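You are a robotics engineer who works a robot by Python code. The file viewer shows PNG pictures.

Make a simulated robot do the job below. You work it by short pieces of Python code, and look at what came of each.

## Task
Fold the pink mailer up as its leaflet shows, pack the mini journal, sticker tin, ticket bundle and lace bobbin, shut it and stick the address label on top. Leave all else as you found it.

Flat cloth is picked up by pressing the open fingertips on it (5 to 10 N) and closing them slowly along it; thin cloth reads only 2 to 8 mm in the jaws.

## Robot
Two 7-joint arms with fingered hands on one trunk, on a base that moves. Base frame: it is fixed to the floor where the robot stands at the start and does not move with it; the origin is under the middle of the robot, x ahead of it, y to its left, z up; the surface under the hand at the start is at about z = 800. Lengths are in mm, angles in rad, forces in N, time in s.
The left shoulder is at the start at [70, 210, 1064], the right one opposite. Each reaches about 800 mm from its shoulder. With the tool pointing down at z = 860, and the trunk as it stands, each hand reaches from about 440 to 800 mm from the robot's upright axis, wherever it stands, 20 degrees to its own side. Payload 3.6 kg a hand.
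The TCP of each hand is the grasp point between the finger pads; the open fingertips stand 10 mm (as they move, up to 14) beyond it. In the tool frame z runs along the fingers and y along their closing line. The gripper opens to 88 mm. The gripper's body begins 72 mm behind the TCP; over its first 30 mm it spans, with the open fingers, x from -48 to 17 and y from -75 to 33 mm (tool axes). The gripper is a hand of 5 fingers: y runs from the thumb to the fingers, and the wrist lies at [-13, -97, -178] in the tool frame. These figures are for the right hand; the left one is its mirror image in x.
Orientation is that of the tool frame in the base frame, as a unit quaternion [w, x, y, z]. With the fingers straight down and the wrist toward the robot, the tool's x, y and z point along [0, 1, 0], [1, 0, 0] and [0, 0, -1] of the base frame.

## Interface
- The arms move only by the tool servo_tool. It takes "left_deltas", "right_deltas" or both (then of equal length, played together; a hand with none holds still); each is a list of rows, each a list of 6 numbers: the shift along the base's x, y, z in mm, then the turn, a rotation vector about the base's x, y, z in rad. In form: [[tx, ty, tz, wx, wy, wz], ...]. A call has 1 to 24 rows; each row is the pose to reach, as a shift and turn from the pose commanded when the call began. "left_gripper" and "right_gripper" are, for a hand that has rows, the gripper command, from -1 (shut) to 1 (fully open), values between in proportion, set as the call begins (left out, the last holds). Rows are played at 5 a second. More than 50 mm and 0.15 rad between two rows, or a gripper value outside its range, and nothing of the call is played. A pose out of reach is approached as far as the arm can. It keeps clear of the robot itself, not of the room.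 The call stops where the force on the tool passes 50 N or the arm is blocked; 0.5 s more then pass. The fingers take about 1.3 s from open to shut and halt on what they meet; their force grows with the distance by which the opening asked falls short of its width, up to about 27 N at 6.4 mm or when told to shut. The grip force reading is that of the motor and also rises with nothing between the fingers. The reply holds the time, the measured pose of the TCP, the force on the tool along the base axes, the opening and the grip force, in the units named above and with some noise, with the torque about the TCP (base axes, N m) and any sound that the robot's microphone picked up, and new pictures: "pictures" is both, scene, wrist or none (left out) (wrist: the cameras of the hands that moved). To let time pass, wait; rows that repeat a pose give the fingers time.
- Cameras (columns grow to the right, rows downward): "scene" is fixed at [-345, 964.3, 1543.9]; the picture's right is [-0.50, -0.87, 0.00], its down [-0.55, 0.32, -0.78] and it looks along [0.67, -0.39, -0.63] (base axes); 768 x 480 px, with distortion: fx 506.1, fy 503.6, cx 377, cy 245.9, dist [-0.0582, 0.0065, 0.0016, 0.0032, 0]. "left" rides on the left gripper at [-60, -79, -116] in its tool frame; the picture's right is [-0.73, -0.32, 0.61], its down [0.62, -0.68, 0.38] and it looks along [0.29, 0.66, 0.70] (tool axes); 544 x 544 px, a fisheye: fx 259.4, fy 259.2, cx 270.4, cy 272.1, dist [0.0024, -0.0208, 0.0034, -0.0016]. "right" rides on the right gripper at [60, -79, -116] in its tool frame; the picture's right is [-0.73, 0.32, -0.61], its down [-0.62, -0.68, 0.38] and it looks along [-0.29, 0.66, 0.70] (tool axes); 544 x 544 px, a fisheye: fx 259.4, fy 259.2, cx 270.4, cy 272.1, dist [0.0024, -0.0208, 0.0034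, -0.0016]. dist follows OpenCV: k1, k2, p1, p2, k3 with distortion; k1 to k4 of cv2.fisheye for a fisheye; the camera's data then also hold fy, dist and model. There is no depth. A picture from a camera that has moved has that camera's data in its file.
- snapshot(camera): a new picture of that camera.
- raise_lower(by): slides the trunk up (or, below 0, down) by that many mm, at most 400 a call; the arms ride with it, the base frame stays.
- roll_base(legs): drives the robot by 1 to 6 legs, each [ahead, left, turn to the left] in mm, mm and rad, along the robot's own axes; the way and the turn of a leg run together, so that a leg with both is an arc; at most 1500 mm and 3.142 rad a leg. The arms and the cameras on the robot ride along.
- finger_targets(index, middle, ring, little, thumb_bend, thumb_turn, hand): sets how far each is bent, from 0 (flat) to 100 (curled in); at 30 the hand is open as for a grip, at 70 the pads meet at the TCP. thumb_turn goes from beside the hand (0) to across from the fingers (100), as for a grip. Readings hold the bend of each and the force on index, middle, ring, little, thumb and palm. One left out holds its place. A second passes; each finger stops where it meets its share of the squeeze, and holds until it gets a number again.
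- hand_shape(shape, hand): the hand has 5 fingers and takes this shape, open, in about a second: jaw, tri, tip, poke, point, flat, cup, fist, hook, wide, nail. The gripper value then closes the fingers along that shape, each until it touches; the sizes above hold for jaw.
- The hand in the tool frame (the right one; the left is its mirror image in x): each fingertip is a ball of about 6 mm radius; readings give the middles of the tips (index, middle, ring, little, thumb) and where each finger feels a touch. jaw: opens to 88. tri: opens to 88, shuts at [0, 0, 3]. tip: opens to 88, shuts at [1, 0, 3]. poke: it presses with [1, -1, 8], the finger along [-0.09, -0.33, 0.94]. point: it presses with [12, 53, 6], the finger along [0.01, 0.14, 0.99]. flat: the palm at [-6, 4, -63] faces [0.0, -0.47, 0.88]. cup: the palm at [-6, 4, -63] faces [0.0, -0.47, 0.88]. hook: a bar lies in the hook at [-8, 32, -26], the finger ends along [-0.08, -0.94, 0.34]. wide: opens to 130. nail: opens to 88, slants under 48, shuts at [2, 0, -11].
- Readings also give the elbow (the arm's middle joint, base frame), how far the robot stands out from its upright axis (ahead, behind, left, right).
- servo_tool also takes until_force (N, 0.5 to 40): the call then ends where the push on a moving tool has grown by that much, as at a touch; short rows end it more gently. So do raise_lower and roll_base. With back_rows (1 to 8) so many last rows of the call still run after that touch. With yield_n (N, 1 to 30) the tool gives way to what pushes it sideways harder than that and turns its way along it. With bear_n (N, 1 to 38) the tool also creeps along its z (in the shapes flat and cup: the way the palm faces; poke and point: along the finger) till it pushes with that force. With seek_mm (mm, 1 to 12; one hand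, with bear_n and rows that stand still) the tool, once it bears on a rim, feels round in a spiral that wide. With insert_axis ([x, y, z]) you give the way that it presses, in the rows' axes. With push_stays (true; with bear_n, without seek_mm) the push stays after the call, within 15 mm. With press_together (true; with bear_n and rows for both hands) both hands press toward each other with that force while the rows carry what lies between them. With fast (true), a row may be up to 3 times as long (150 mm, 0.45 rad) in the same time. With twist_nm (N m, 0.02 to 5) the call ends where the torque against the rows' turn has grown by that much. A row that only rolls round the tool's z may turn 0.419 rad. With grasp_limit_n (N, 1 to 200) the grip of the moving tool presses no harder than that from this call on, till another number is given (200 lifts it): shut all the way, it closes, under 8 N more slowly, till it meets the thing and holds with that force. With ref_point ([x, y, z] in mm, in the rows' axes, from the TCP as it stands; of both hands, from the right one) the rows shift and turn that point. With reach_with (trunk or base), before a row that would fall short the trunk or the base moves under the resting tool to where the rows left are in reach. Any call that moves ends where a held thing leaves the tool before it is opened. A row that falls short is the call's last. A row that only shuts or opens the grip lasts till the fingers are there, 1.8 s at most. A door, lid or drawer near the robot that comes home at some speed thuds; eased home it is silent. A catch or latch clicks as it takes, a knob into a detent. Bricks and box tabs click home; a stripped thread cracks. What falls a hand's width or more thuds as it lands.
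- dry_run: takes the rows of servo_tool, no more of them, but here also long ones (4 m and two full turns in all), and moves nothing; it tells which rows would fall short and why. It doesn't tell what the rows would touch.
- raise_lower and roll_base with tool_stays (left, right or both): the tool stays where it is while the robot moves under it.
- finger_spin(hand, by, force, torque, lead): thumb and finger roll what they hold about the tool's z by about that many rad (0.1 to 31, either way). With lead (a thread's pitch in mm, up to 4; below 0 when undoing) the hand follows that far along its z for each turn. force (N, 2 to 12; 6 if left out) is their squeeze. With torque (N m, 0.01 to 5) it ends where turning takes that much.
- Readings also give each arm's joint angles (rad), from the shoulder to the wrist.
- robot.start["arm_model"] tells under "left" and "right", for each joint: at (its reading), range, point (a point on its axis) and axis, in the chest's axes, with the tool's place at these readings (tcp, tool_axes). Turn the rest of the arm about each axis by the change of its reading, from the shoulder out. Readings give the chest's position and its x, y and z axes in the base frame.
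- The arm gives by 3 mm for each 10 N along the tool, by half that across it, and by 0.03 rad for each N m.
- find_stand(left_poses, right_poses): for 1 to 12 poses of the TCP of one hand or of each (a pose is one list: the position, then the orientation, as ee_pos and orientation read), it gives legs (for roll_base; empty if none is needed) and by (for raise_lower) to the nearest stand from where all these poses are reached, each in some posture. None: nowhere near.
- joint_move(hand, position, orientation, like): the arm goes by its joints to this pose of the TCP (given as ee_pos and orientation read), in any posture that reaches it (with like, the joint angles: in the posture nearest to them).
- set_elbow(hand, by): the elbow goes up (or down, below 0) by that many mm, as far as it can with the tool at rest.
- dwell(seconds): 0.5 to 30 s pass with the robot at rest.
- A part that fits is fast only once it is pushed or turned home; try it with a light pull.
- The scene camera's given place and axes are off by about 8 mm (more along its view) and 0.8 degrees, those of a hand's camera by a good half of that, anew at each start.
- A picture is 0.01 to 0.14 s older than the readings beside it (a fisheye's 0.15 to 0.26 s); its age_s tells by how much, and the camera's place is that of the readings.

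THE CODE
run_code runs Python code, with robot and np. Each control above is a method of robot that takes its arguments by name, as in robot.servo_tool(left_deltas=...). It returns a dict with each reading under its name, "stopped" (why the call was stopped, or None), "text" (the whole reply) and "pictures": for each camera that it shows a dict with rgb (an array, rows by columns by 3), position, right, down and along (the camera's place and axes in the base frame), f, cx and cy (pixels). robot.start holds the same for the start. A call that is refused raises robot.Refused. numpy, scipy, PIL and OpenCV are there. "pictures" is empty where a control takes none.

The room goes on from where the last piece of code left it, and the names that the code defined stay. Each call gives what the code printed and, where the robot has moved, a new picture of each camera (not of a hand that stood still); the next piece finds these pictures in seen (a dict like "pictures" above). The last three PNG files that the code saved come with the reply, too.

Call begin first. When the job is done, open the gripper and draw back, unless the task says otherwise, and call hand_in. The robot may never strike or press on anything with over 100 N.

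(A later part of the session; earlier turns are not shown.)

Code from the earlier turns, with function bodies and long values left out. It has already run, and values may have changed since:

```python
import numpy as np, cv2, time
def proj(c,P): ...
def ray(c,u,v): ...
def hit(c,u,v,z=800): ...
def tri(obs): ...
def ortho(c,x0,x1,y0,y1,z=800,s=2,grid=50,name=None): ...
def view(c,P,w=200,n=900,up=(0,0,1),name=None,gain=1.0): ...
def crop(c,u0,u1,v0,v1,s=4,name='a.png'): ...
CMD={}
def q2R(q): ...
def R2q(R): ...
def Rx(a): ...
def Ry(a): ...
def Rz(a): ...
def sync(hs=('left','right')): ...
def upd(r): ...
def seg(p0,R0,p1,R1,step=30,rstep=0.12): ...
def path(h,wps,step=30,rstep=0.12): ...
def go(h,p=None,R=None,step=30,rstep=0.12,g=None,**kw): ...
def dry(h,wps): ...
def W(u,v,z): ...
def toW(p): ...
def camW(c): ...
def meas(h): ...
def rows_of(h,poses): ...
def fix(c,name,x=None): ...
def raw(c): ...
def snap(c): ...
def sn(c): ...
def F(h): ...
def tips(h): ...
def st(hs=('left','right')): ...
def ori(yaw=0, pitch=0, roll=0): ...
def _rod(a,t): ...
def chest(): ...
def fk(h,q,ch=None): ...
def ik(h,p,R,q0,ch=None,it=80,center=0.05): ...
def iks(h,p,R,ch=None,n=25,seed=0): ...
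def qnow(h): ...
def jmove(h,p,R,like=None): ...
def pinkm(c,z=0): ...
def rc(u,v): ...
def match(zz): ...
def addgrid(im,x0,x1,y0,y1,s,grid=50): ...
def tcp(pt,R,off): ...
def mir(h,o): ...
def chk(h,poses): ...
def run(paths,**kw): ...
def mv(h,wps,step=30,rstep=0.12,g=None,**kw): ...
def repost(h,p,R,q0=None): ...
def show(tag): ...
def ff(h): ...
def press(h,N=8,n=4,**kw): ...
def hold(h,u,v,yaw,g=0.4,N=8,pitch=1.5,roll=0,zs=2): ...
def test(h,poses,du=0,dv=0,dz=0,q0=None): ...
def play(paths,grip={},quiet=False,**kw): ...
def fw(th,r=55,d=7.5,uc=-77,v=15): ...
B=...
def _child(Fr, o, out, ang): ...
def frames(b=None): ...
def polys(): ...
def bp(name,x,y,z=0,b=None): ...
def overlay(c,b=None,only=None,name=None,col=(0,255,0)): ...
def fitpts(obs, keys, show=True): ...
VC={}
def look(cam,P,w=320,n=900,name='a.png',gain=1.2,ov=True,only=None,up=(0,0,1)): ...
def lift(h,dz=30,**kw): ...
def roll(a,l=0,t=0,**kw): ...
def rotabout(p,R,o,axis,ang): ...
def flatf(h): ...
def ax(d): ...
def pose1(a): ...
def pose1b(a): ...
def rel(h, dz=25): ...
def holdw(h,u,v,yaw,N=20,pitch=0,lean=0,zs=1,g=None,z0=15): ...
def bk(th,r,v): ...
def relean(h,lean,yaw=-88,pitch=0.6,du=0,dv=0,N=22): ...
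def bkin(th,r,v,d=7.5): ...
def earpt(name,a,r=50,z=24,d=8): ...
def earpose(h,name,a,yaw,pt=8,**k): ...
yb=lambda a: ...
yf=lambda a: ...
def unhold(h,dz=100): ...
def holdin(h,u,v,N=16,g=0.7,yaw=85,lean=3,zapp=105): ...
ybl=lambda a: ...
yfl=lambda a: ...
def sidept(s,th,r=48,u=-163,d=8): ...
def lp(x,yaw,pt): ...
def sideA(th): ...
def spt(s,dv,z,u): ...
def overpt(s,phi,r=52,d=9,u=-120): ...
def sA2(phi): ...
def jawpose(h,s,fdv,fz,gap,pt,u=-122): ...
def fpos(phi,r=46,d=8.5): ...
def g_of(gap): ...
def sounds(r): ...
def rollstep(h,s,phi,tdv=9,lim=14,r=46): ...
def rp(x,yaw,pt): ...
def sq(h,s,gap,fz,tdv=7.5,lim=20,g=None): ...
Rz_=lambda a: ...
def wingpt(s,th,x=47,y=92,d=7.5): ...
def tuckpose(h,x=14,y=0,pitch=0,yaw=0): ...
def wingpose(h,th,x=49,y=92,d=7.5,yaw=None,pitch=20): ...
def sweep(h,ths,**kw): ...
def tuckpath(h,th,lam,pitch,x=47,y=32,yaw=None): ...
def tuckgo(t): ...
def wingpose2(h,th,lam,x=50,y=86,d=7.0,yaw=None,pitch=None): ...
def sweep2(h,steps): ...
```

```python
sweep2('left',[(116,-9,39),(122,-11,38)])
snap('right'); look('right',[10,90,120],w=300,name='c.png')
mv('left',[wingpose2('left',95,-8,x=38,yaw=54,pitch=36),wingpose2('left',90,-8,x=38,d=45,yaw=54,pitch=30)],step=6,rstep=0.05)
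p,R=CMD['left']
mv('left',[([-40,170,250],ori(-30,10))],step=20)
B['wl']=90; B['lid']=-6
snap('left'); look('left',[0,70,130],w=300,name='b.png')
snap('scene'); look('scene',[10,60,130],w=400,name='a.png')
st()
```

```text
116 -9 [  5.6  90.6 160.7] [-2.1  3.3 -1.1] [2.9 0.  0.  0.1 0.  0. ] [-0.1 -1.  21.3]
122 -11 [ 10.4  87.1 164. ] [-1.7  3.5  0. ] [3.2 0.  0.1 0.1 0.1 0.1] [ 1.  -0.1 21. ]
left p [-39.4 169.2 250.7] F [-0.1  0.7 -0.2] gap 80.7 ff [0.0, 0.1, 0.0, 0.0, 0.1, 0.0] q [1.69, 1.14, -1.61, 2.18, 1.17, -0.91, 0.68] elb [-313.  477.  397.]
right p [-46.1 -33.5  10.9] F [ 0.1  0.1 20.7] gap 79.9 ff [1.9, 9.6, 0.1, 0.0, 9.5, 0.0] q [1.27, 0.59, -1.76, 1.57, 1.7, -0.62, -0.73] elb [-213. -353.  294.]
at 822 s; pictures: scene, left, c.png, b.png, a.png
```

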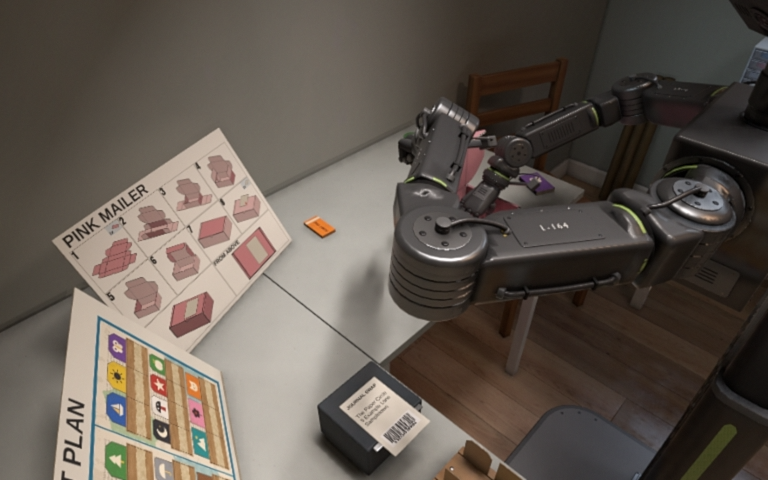

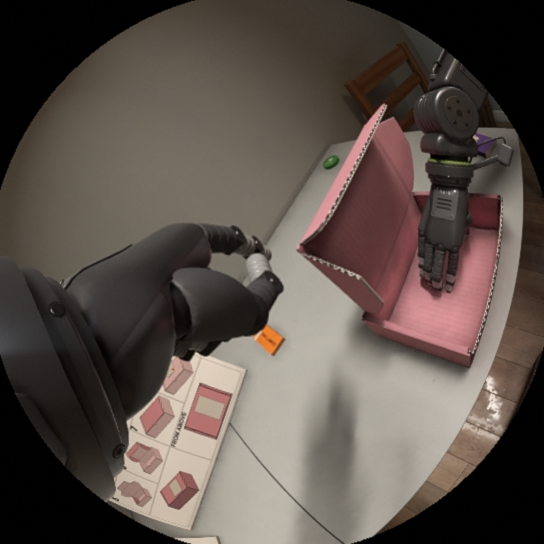

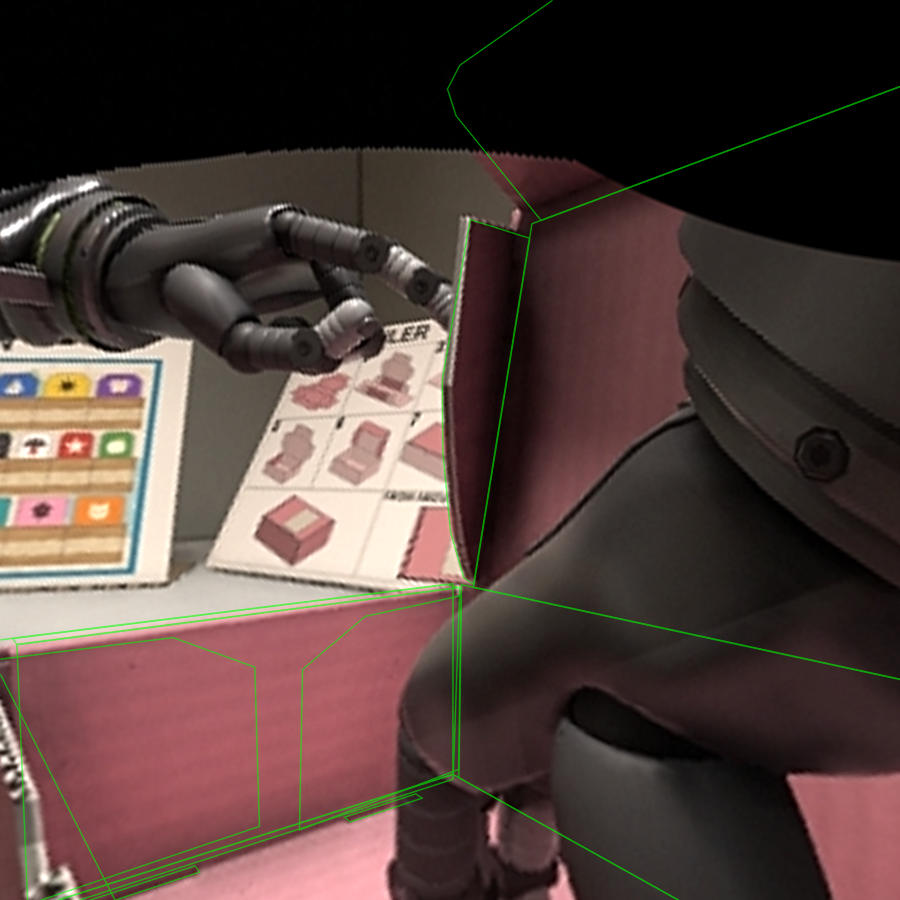

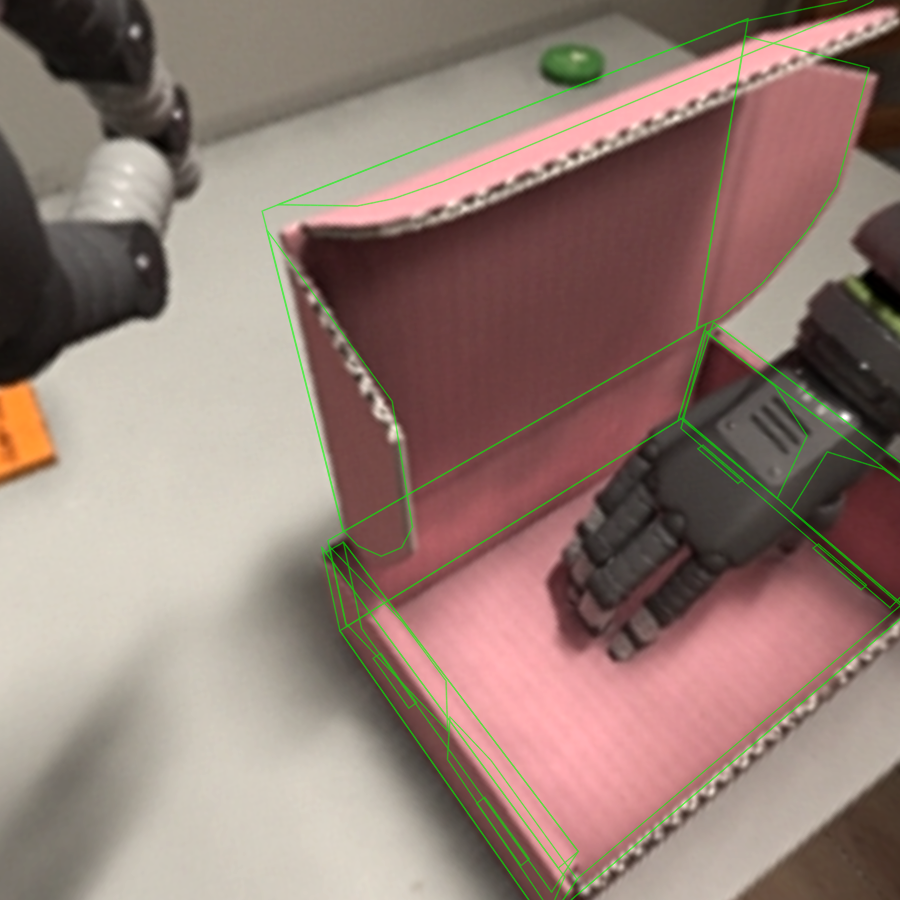

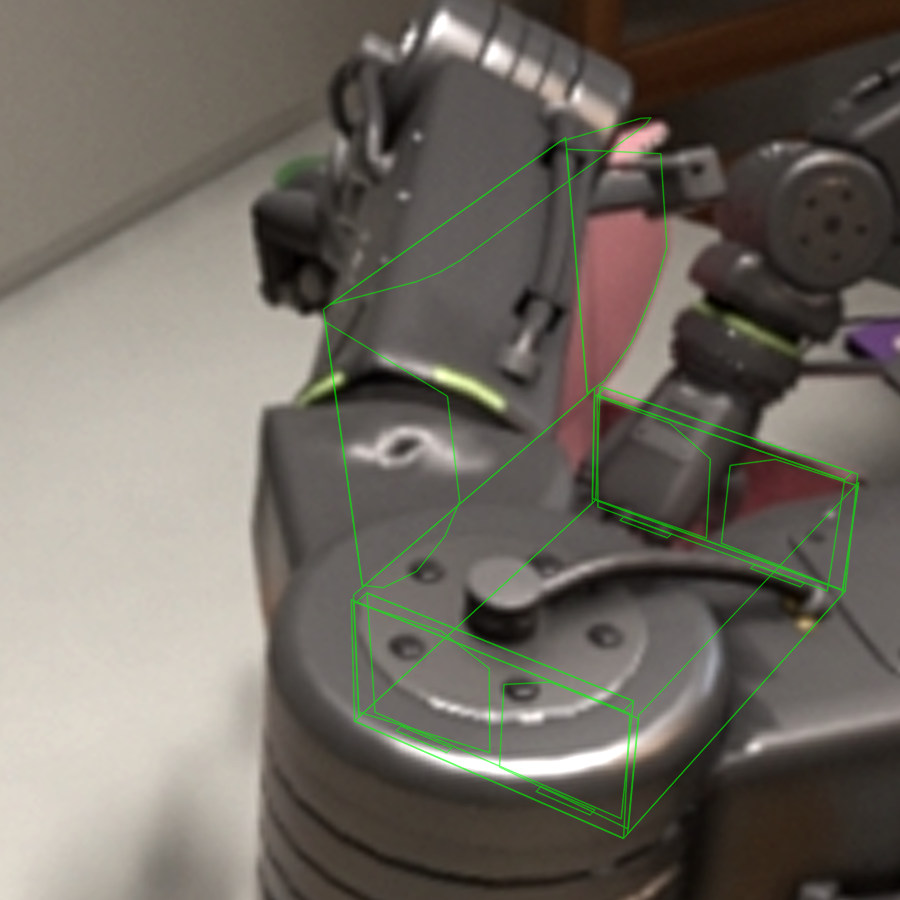

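```python
P_=polys()
print(type(P_))
try:
    for k in ['wl','wr','tuck']: print(k,P_[k])
except Exception as e: print(e, P_[:3])
obs=[(VC['b'],284,233,'lid',140,98),(VC['b'],397,437,'wl',60,-120),(VC['b'],876,75,'wr',60,120)]
fitpts(obs,['lid','wl'])
look('left',[0,70,130],w=300,name='b.png')
```

```text
<class 'dict'>
wl [(0, -1), (12, -3), (32, -17), (50, -40), (60, -60), (60, -111), (0, -134)]
wr [(0, 1), (12, 3), (32, 17), (50, 40), (60, 60), (60, 111), (0, 134)]
tuck [(0, -93), (50, -92), (59, -87), (63, -76), (63, 76), (59, 87), (50, 92), (0, 93)]
{'lid': -0.5, 'wl': 83.9} res [0.3 2.7 9.3]
at 822 s; pictures: b.png
```

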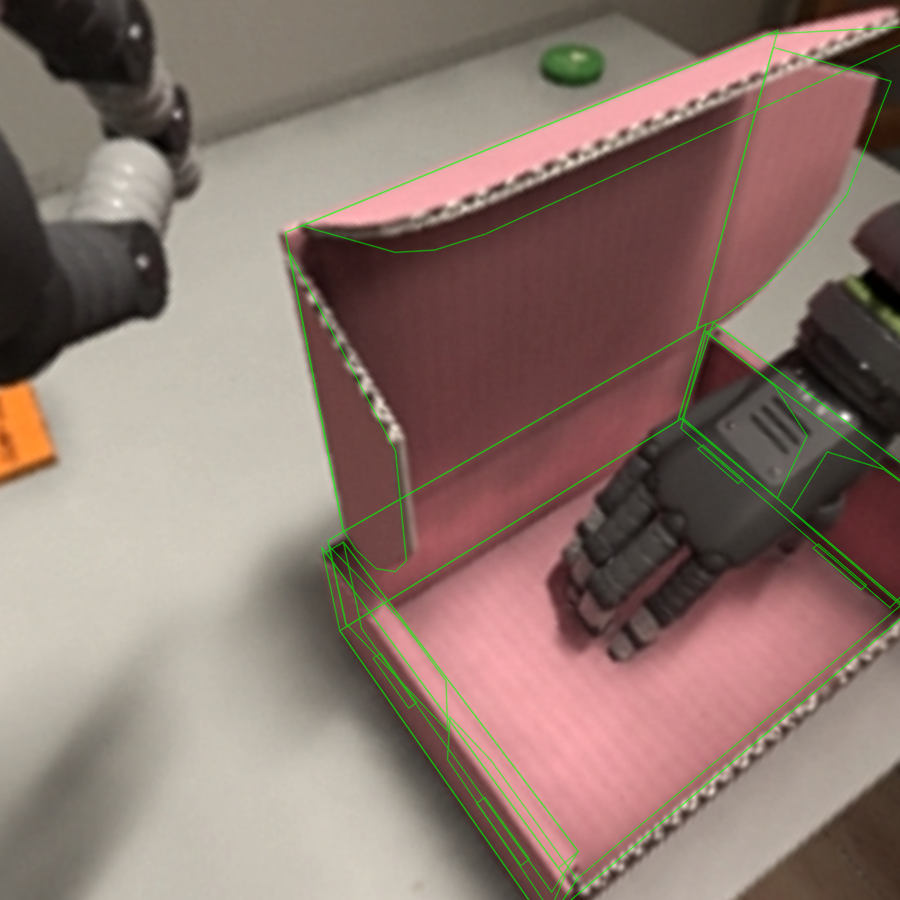

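```python
B['lid']=-2; B['wl']=85; B['tuck']=63
mv('left',[wingpose2('left',85,-2,x=47,d=40,yaw=58,pitch=32),wingpose2('left',85,-2,x=47,d=10,yaw=58,pitch=34)],step=15)
sweep2('left',[(100,-4,47),(112,-8,46),(122,-12,45),(130,-15,44)])
snap('right'); look('right',[10,90,120],w=300,name='c.png')
snap('left'); look('left',[10,70,140],w=300,name='a.png')
mv('left',[wingpose2('left',112,-10,x=45,yaw=53,pitch=36),wingpose2('left',95,-8,x=46,yaw=54,pitch=36),wingpose2('left',90,-8,x=46,d=45,yaw=54,pitch=30)],step=6,rstep=0.05)
mv('left',[([-70,160,250],ori(-10,15))],step=20)
B['wl']=93; B['lid']=-6
snap('left'); look('left',[0,70,130],w=300,name='b.png')
st()
```

```text
100 -4 [-11.3  97.5 161.3] [-0.3  0.2 -0.4] [0.9 0.  0.1 0.1 0.1 0. ] [-0.3 -0.6 21.4]
112 -8 [ -2.4  89.4 161.9] [-0.2  2.3  0.1] [1.2 0.  0.  0.1 0.  0. ] [-0.  -0.8 21.1]
122 -12 [  7.8  82.7 166.5] [-0.2  2.2 -0.2] [2.1 0.1 0.  0.  0.1 0. ] [ 0.7 -0.6 20.9]
130 -15 [ 17.3  78.3 165.8] [-2.2  3.  -0.2] [2.4 0.  0.1 0.  0.  0. ] [ 0.1 -1.3 21.4]
left p [-70.8 162.6 251.2] F [-0.4  0.2  0.2] gap 80.6 ff [0.0, 0.1, 0.0, 0.0, 0.1, 0.1] q [1.41, 1.08, -1.3, 2.43, 0.78, -1.34, 1.2] elb [-303.  470.  356.]
right p [-46.2 -33.6  10.8] F [-0.1 -0.2 21.3] gap 80.2 ff [2.1, 10.0, 0.0, 0.1, 9.1, 0.0] q [1.27, 0.59, -1.76, 1.58, 1.7, -0.62, -0.72] elb [-214. -354.  290.]
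at 836 s; pictures: scene, left, c.png, a.png, b.png
```

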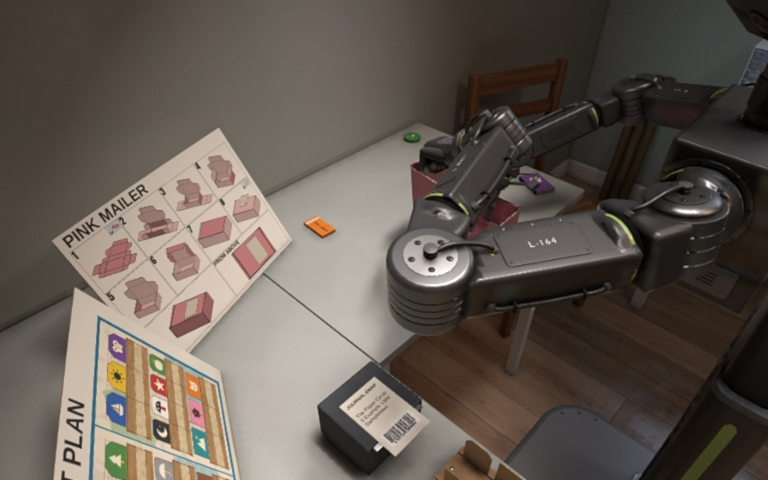

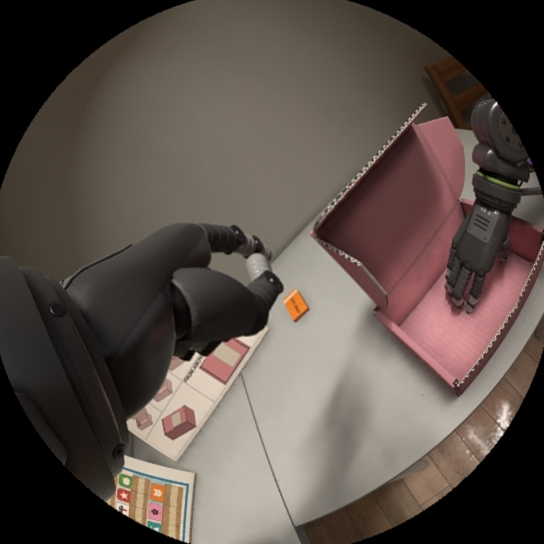

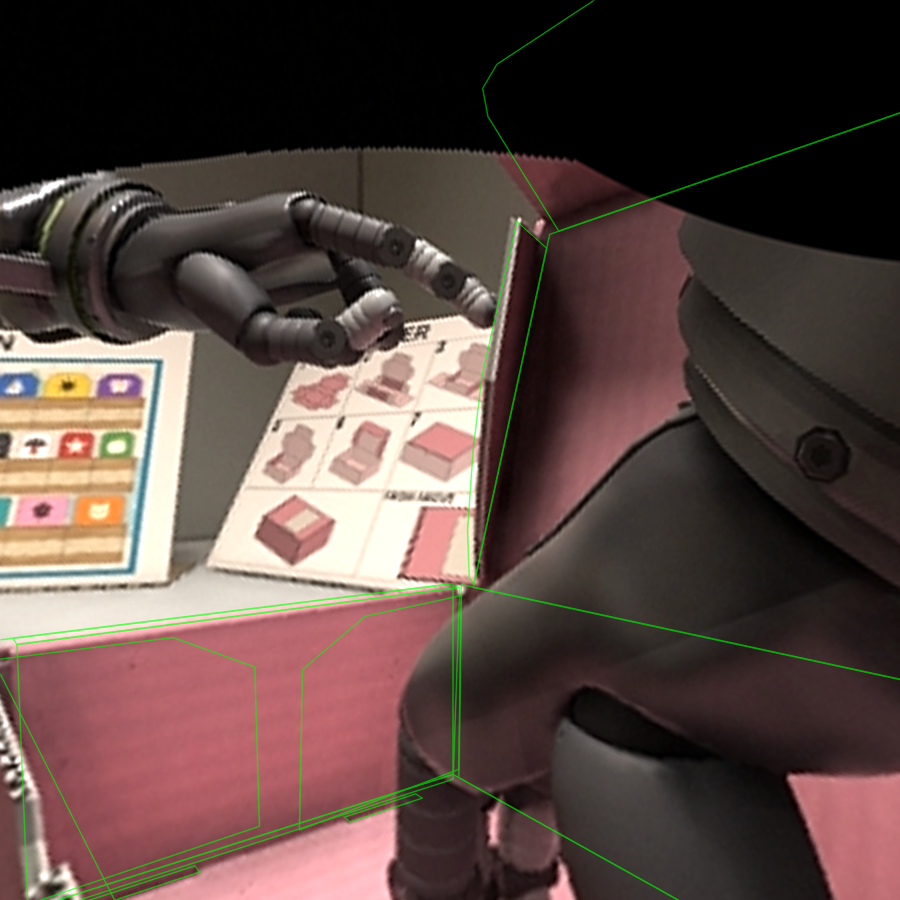

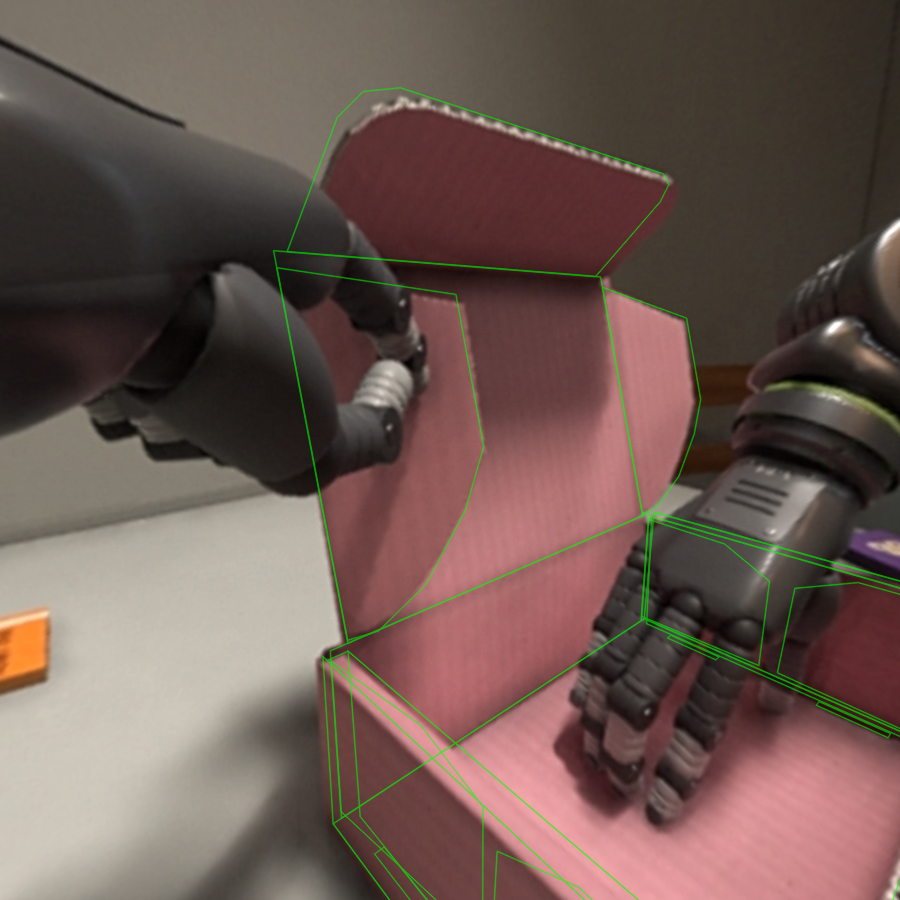

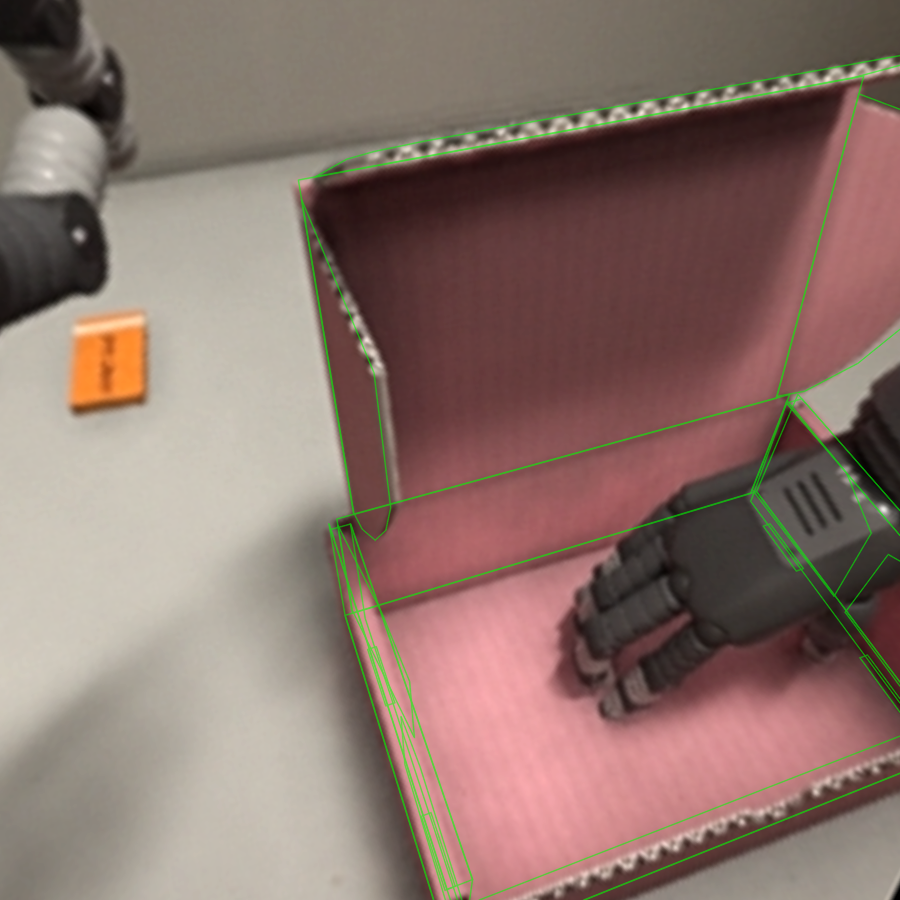

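```python
B['wl']=94.5
press('right',2,n=4,insert_axis=[0,0,-1]); rel('right',12)
p,R=CMD['right']
mv('right',[(np.array([p[0]-16,p[1],50]),R),(np.array([p[0]-18,p[1],92]),R),([-70,-200,110],R),([-60,-240,150],ori(75,15))],step=15)
mv('left',[([-110,190,180],ori(-50,3))],step=25)
for i in range(2):
    upd(robot.hand_shape(shape='wide',hand='left')); upd(robot.hand_shape(shape='point',hand='right'))
sync()
Rh=Ry(-1.5)@ori(-55,0.8); off=mir('left',[2,0,-9])
mv('left',[(tcp([-110,130,110],Rh,off),Rh)],g=0.25)
mv('left',[(tcp([-68,20,100],Rh,off),Rh)],step=15)
snap('right'); look('right',[-20,0,120],w=400,name='c.png')
snap('left'); look('left',[-30,0,50],w=300,name='b.png')
st(); print(tips('left'))
```

```text
left p [-65.3  23.6  91.1] F [ 0.7 -0.2 -0.2] gap 80.8 ff [0.1, 0.0, 0.0, 0.0, 0.1, 0.0] q [1.21, 0.68, -1.5, 1.96, 0.97, -0.91, 0.41] elb [-225.  384.  291.]
right p [ -60.9 -241.2  149.1] F [-0.7 -0.  -0.1] gap 0.0 ff [0.0, 0.1, 0.0, 0.0, 0.1, 0.0] q [1.33, 1.26, -1.53, 1.75, 2.3, -0.87, -1.19] elb [-352. -490.  350.]
[[-43.6 -16.8  88.3]
 [-30.8 -10.4  89.8]
 [-19.6  -2.   93.4]
 [-10.4   6.5 107.5]
 [-92.2  61.5  88.6]]
at 855 s; pictures: scene, right, left, c.png, b.png
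```

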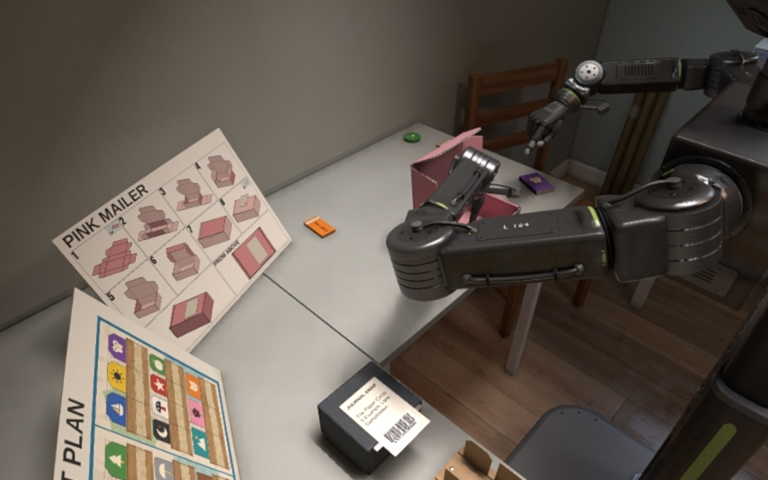

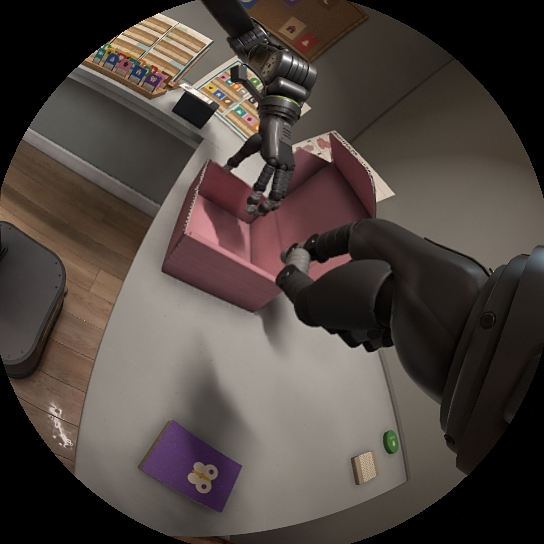

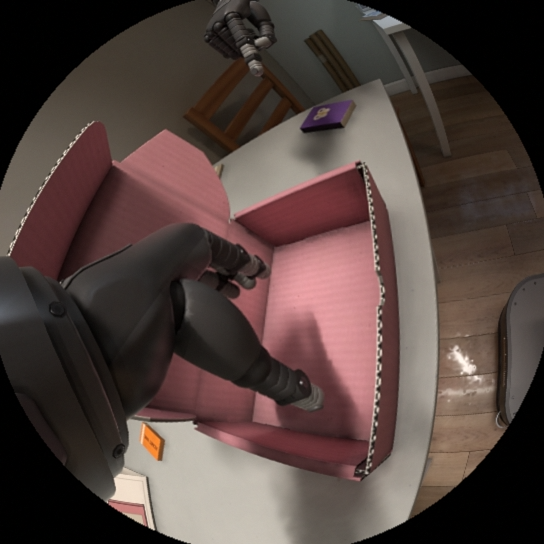

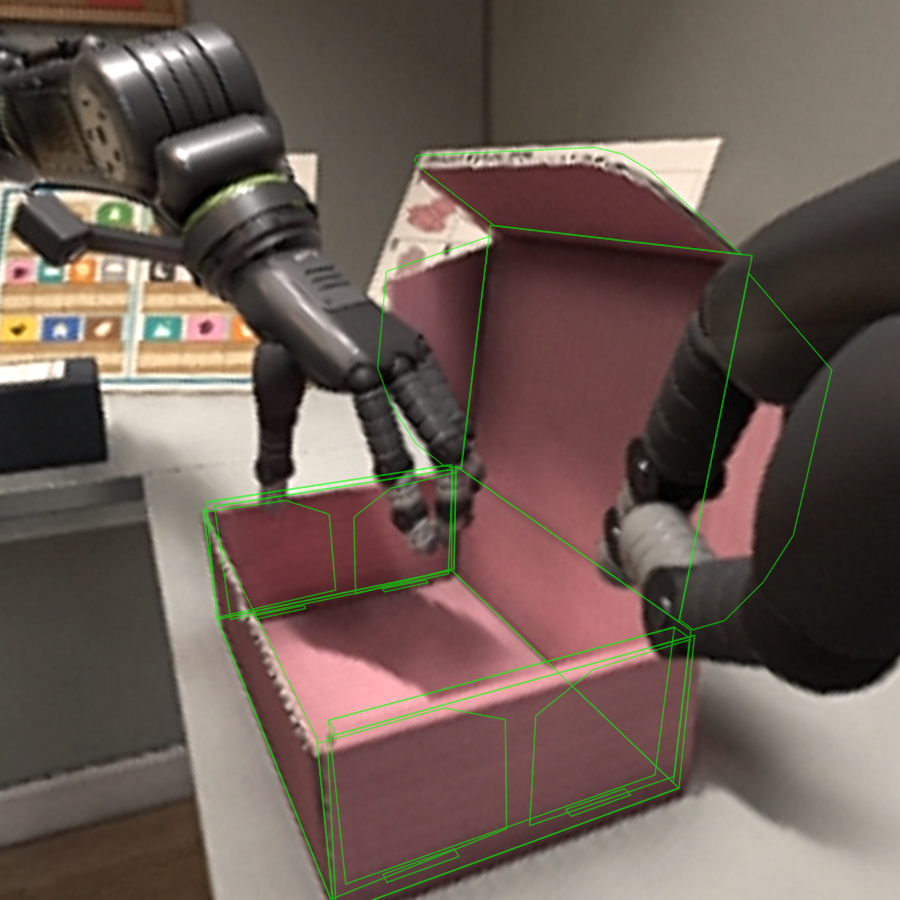

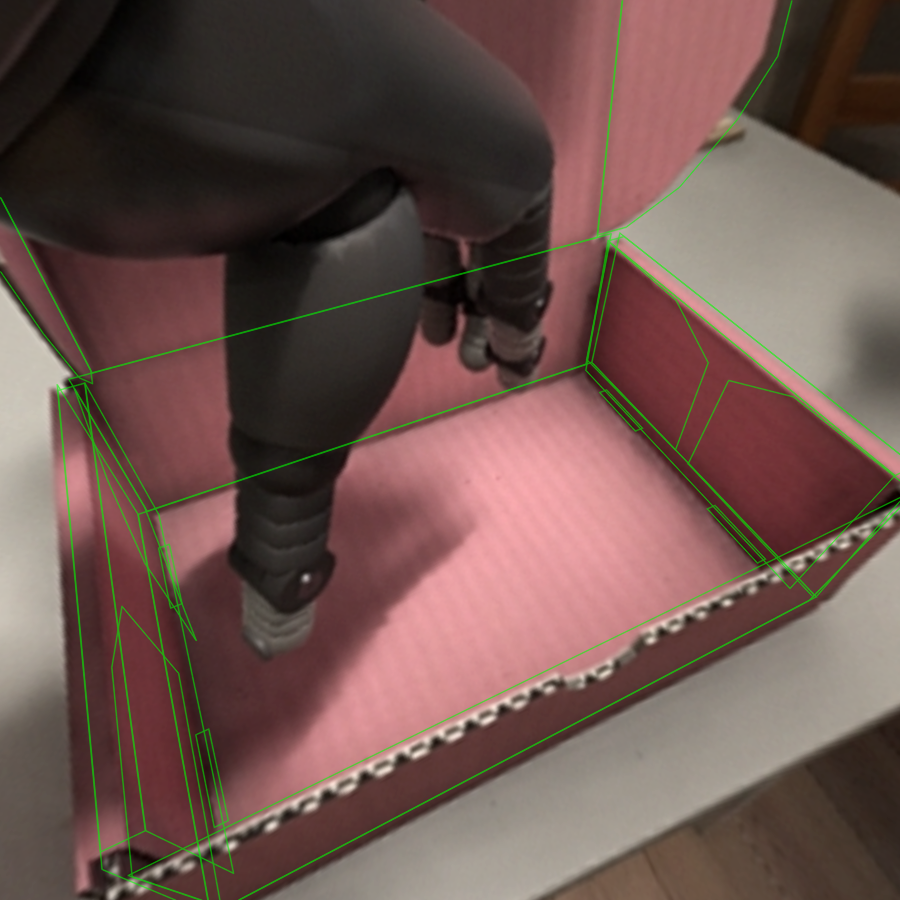

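```python
mv('left',[(tcp([-56,22,24],Rh,off),Rh)],step=15)
go('left',tcp([-56,22,0],Rh,off),step=3,until_force=3); press('left',22,n=5,insert_axis=[0,0,-1]); print('hold',tips('left')[[0,4]],ff('left'))
B['wr']=10; B['v']=-0.5
p0=wingpose2('right',-6,-6,x=95,yaw=74)
mv('right',[(p0[0]+[0,-15,30],p0[1]),p0],step=20)
r=mv('right',[wingpose2('right',-6,-6,x=53,yaw=74)],step=8,until_force=2)
snap('right'); look('right',[10,-100,130],w=300,name='c.png')
sweep2('right',[(10,-4,53),(18,3,53),(26,9,52),(34,14,51),(42,18,50),(55,17,48)])
snap('right'); look('right',[0,-90,130],w=300,name='b.png')
snap('left'); look('left',[0,-100,120],w=300,name='a.png')
st()
```

```text
hold [[-32.7 -18.7   8.4]
 [-83.4  61.3   8.6]] [ 0.3  8.4  0.1  0.  13.8  0.1]
10 -4 [  45.  -149.   154.1] [-0.5  0.5 -0.3] [0.2 0.  0.  0.  0.  0.1] [-0.6  2.2 22.2]
18 3 [  28.5 -147.4  157.9] [ 1.3 -0.3  0.2] [1.  0.1 0.1 0.  0.  0.1] [-2.4  0.3 20.2]
26 9 [  13.3 -145.3  152.9] [ 2.1 -0.1  1.4] [1.4 0.  0.  0.  0.  0. ] [ 0.  -0.7 20.6]
34 14 [  -0.1 -143.8  148.2] [ 2.  -2.2  0. ] [2.  0.  0.  0.  0.1 0. ] [-0.5  0.9 20.6]
42 18 [ -13.3 -138.3  144.9] [ 1.9 -1.6  1.2] [2.4 0.  0.  0.1 0.  0. ] [ 0.3  0.  21.3]
55 17 [ -16.5 -130.8  142.7] [ 0.8 -1.5  1.3] [2.2 0.  0.  0.  0.1 0. ] [ 0.9  0.3 20.6]
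left p [-53.3  21.5  10.8] F [ 0.9  0.3 20.6] gap 78.1 ff [0.8, 7.3, 0.0, 0.0, 12.4, 0.1] q [1.07, 0.61, -1.56, 1.77, 0.85, -0.75, 0.37] elb [-236.  364.  250.]
right p [ -16.7 -181.   123.6] F [ 0.8 -1.5  1.3] gap 0.0 ff [2.2, 0.0, 0.0, 0.0, 0.1, 0.0] q [1.2, 1.04, -1.45, 1.57, 2.39, -0.81, -1.32] elb [-300. -458.  318.]
at 873 s; pictures: scene, right, left, c.png, b.png, a.png
```

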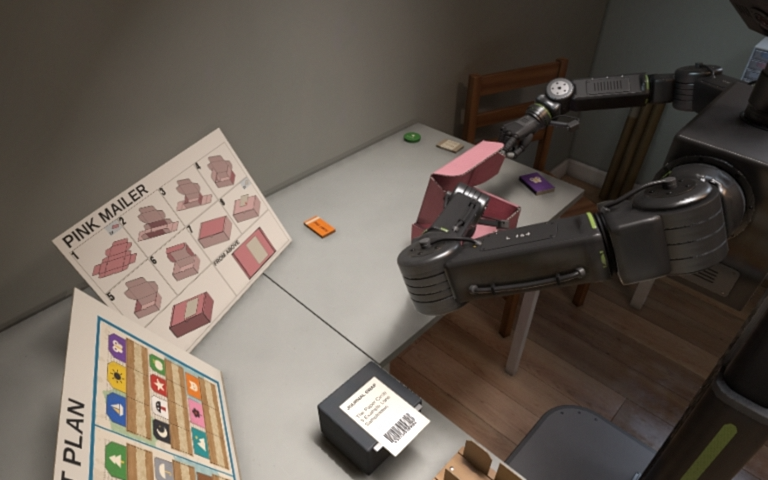

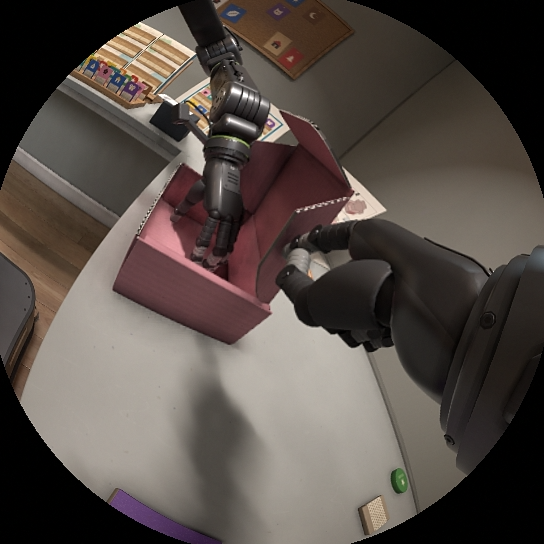

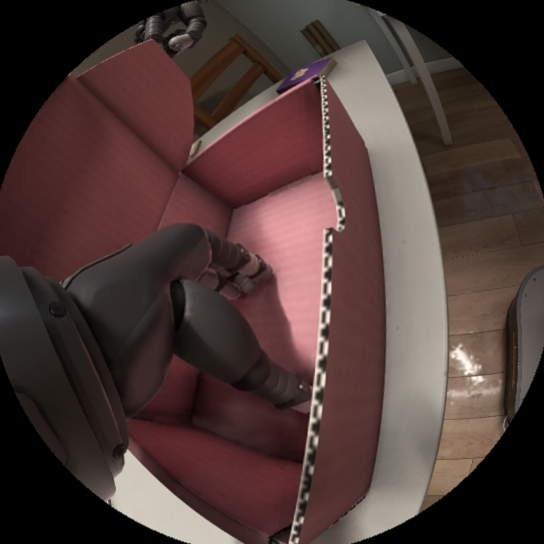

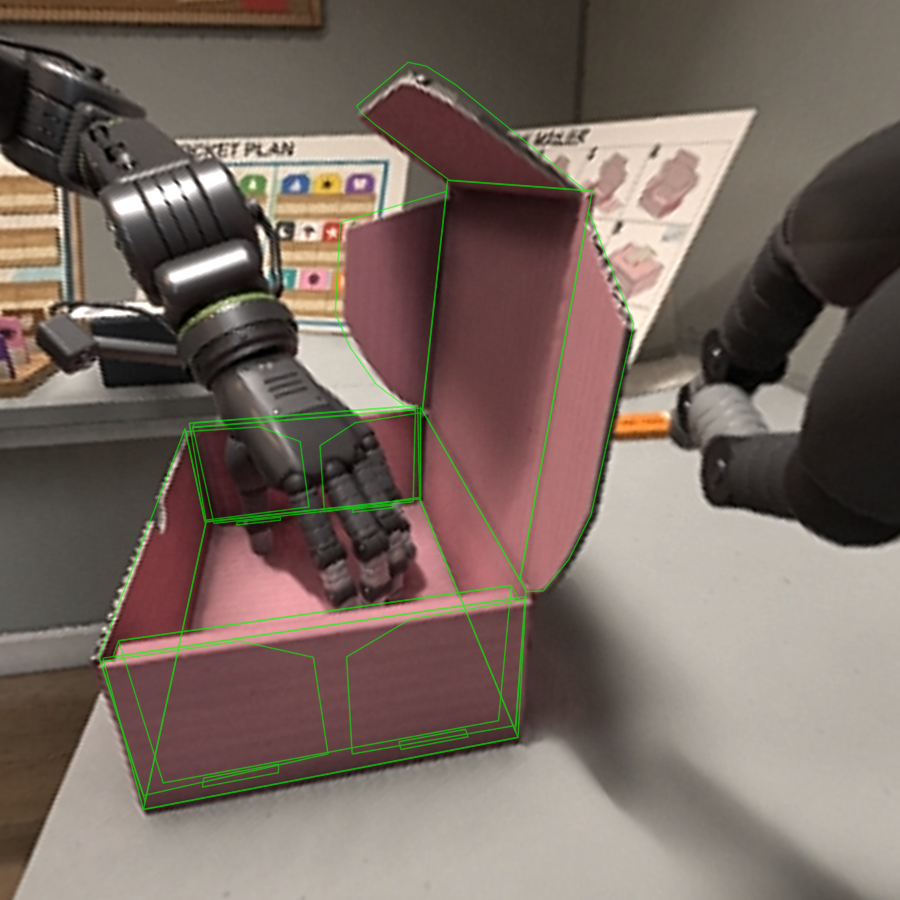

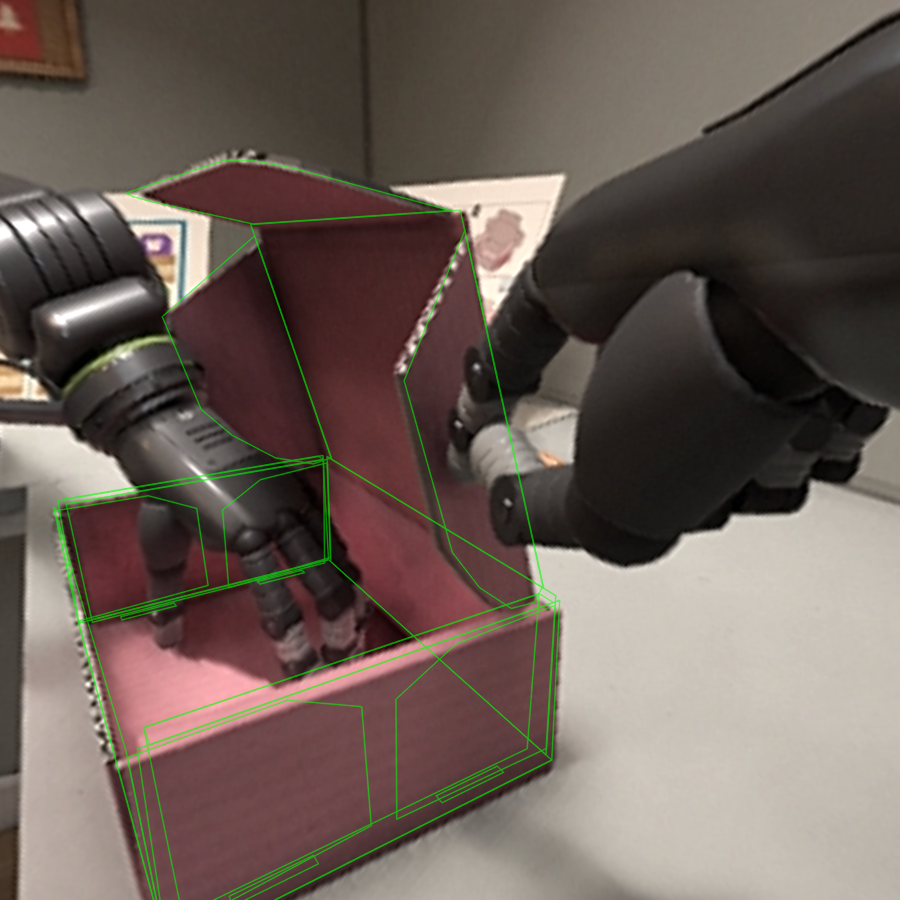

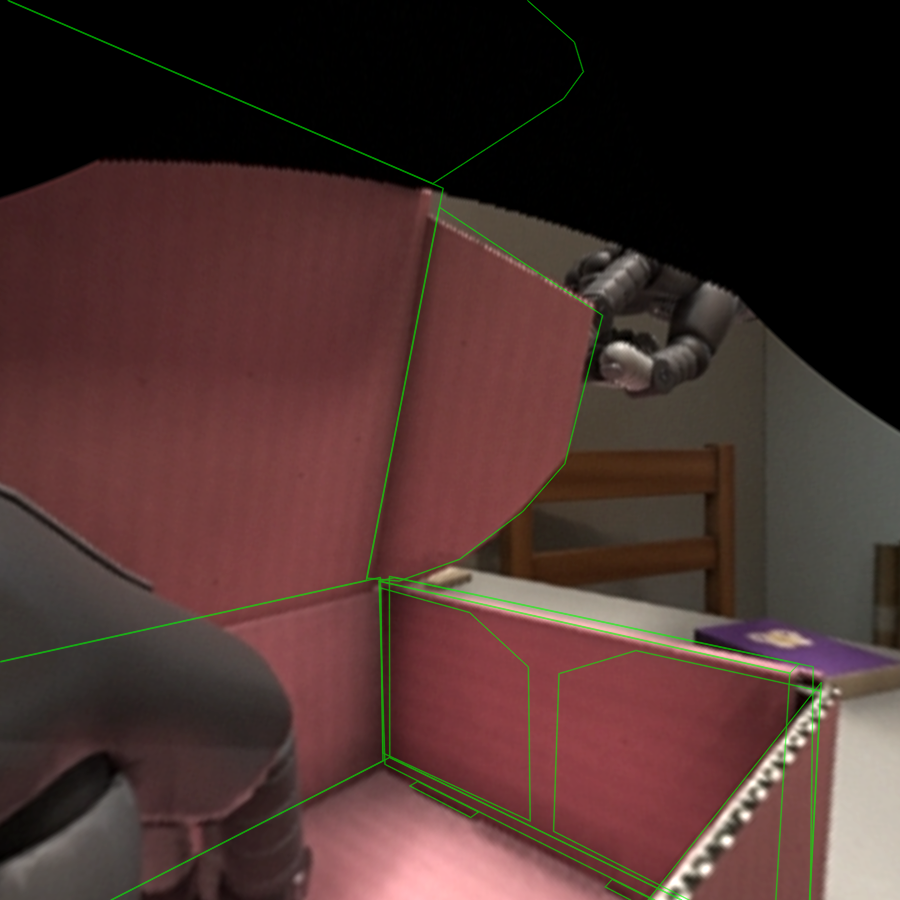

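```python
sweep2('right',[(68,12,47),(80,7,46),(92,1,45),(104,-5,44),(116,-10,44),(127,-14,44)])
snap('left'); look('left',[10,-80,120],w=300,name='a.png')
snap('right'); look('right',[10,-70,140],w=300,name='c.png')
mv('right',[wingpose2('right',112,-10,x=45,yaw=53,pitch=36),wingpose2('right',95,-8,x=46,yaw=54,pitch=36),wingpose2('right',90,-8,x=46,d=45,yaw=54,pitch=30)],step=6,rstep=0.05)
mv('right',[([-60,-160,250],ori(12,12))],step=20)
B['wr']=92; B['lid']=-6
snap('right'); look('right',[0,-70,130],w=300,name='b.png')
st()
```

```text
68 12 [ -15.  -122.   146.4] [ 0.9 -1.8 -0.9] [2.2 0.1 0.  0.  0.  0. ] [ 1.5  1.5 21.4]
80 7 [ -14.4 -112.9  151.8] [ 0.7 -2.  -0.1] [1.9 0.1 0.  0.1 0.  0.1] [ 1.7 -0.7 21.4]
92 1 [  -5.7 -102.7  157.6] [-0.9 -1.9 -0.6] [2.  0.1 0.  0.  0.  0. ] [ 1.  -0.7 21.5]
104 -5 [  3.8 -91.8 164.1] [-1.1 -2.5  1.2] [2.1 0.  0.  0.1 0.  0. ] [ 1.4  0.3 21.3]
116 -10 [ 11.3 -82.6 163. ] [-0.8 -1.8  0.9] [2.6 0.1 0.  0.  0.1 0.1] [ 0.7 -0.1 21.4]
127 -14 [ 19.5 -78.2 163.2] [-0.9 -2.8 -0.2] [3.5 0.  0.  0.  0.  0.1] [ 0.9  0.5 21.3]
left p [-53.7  21.7  10.7] F [ 1.8 -0.5 21.8] gap 78.2 ff [0.9, 7.0, 0.1, 0.1, 13.6, 0.1] q [1.07, 0.61, -1.56, 1.77, 0.85, -0.75, 0.37] elb [-233.  365.  248.]
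right p [ -59.7 -159.4  251.6] F [-0.4  0.7  0.4] gap 0.0 ff [0.0, 0.0, 0.0, 0.1, 0.0, 0.0] q [1.73, 1.09, -1.64, 2.35, 0.89, -1.18, 1.21] elb [-307. -469.  403.]
at 886 s; pictures: scene, right, a.png, c.png, b.png
```

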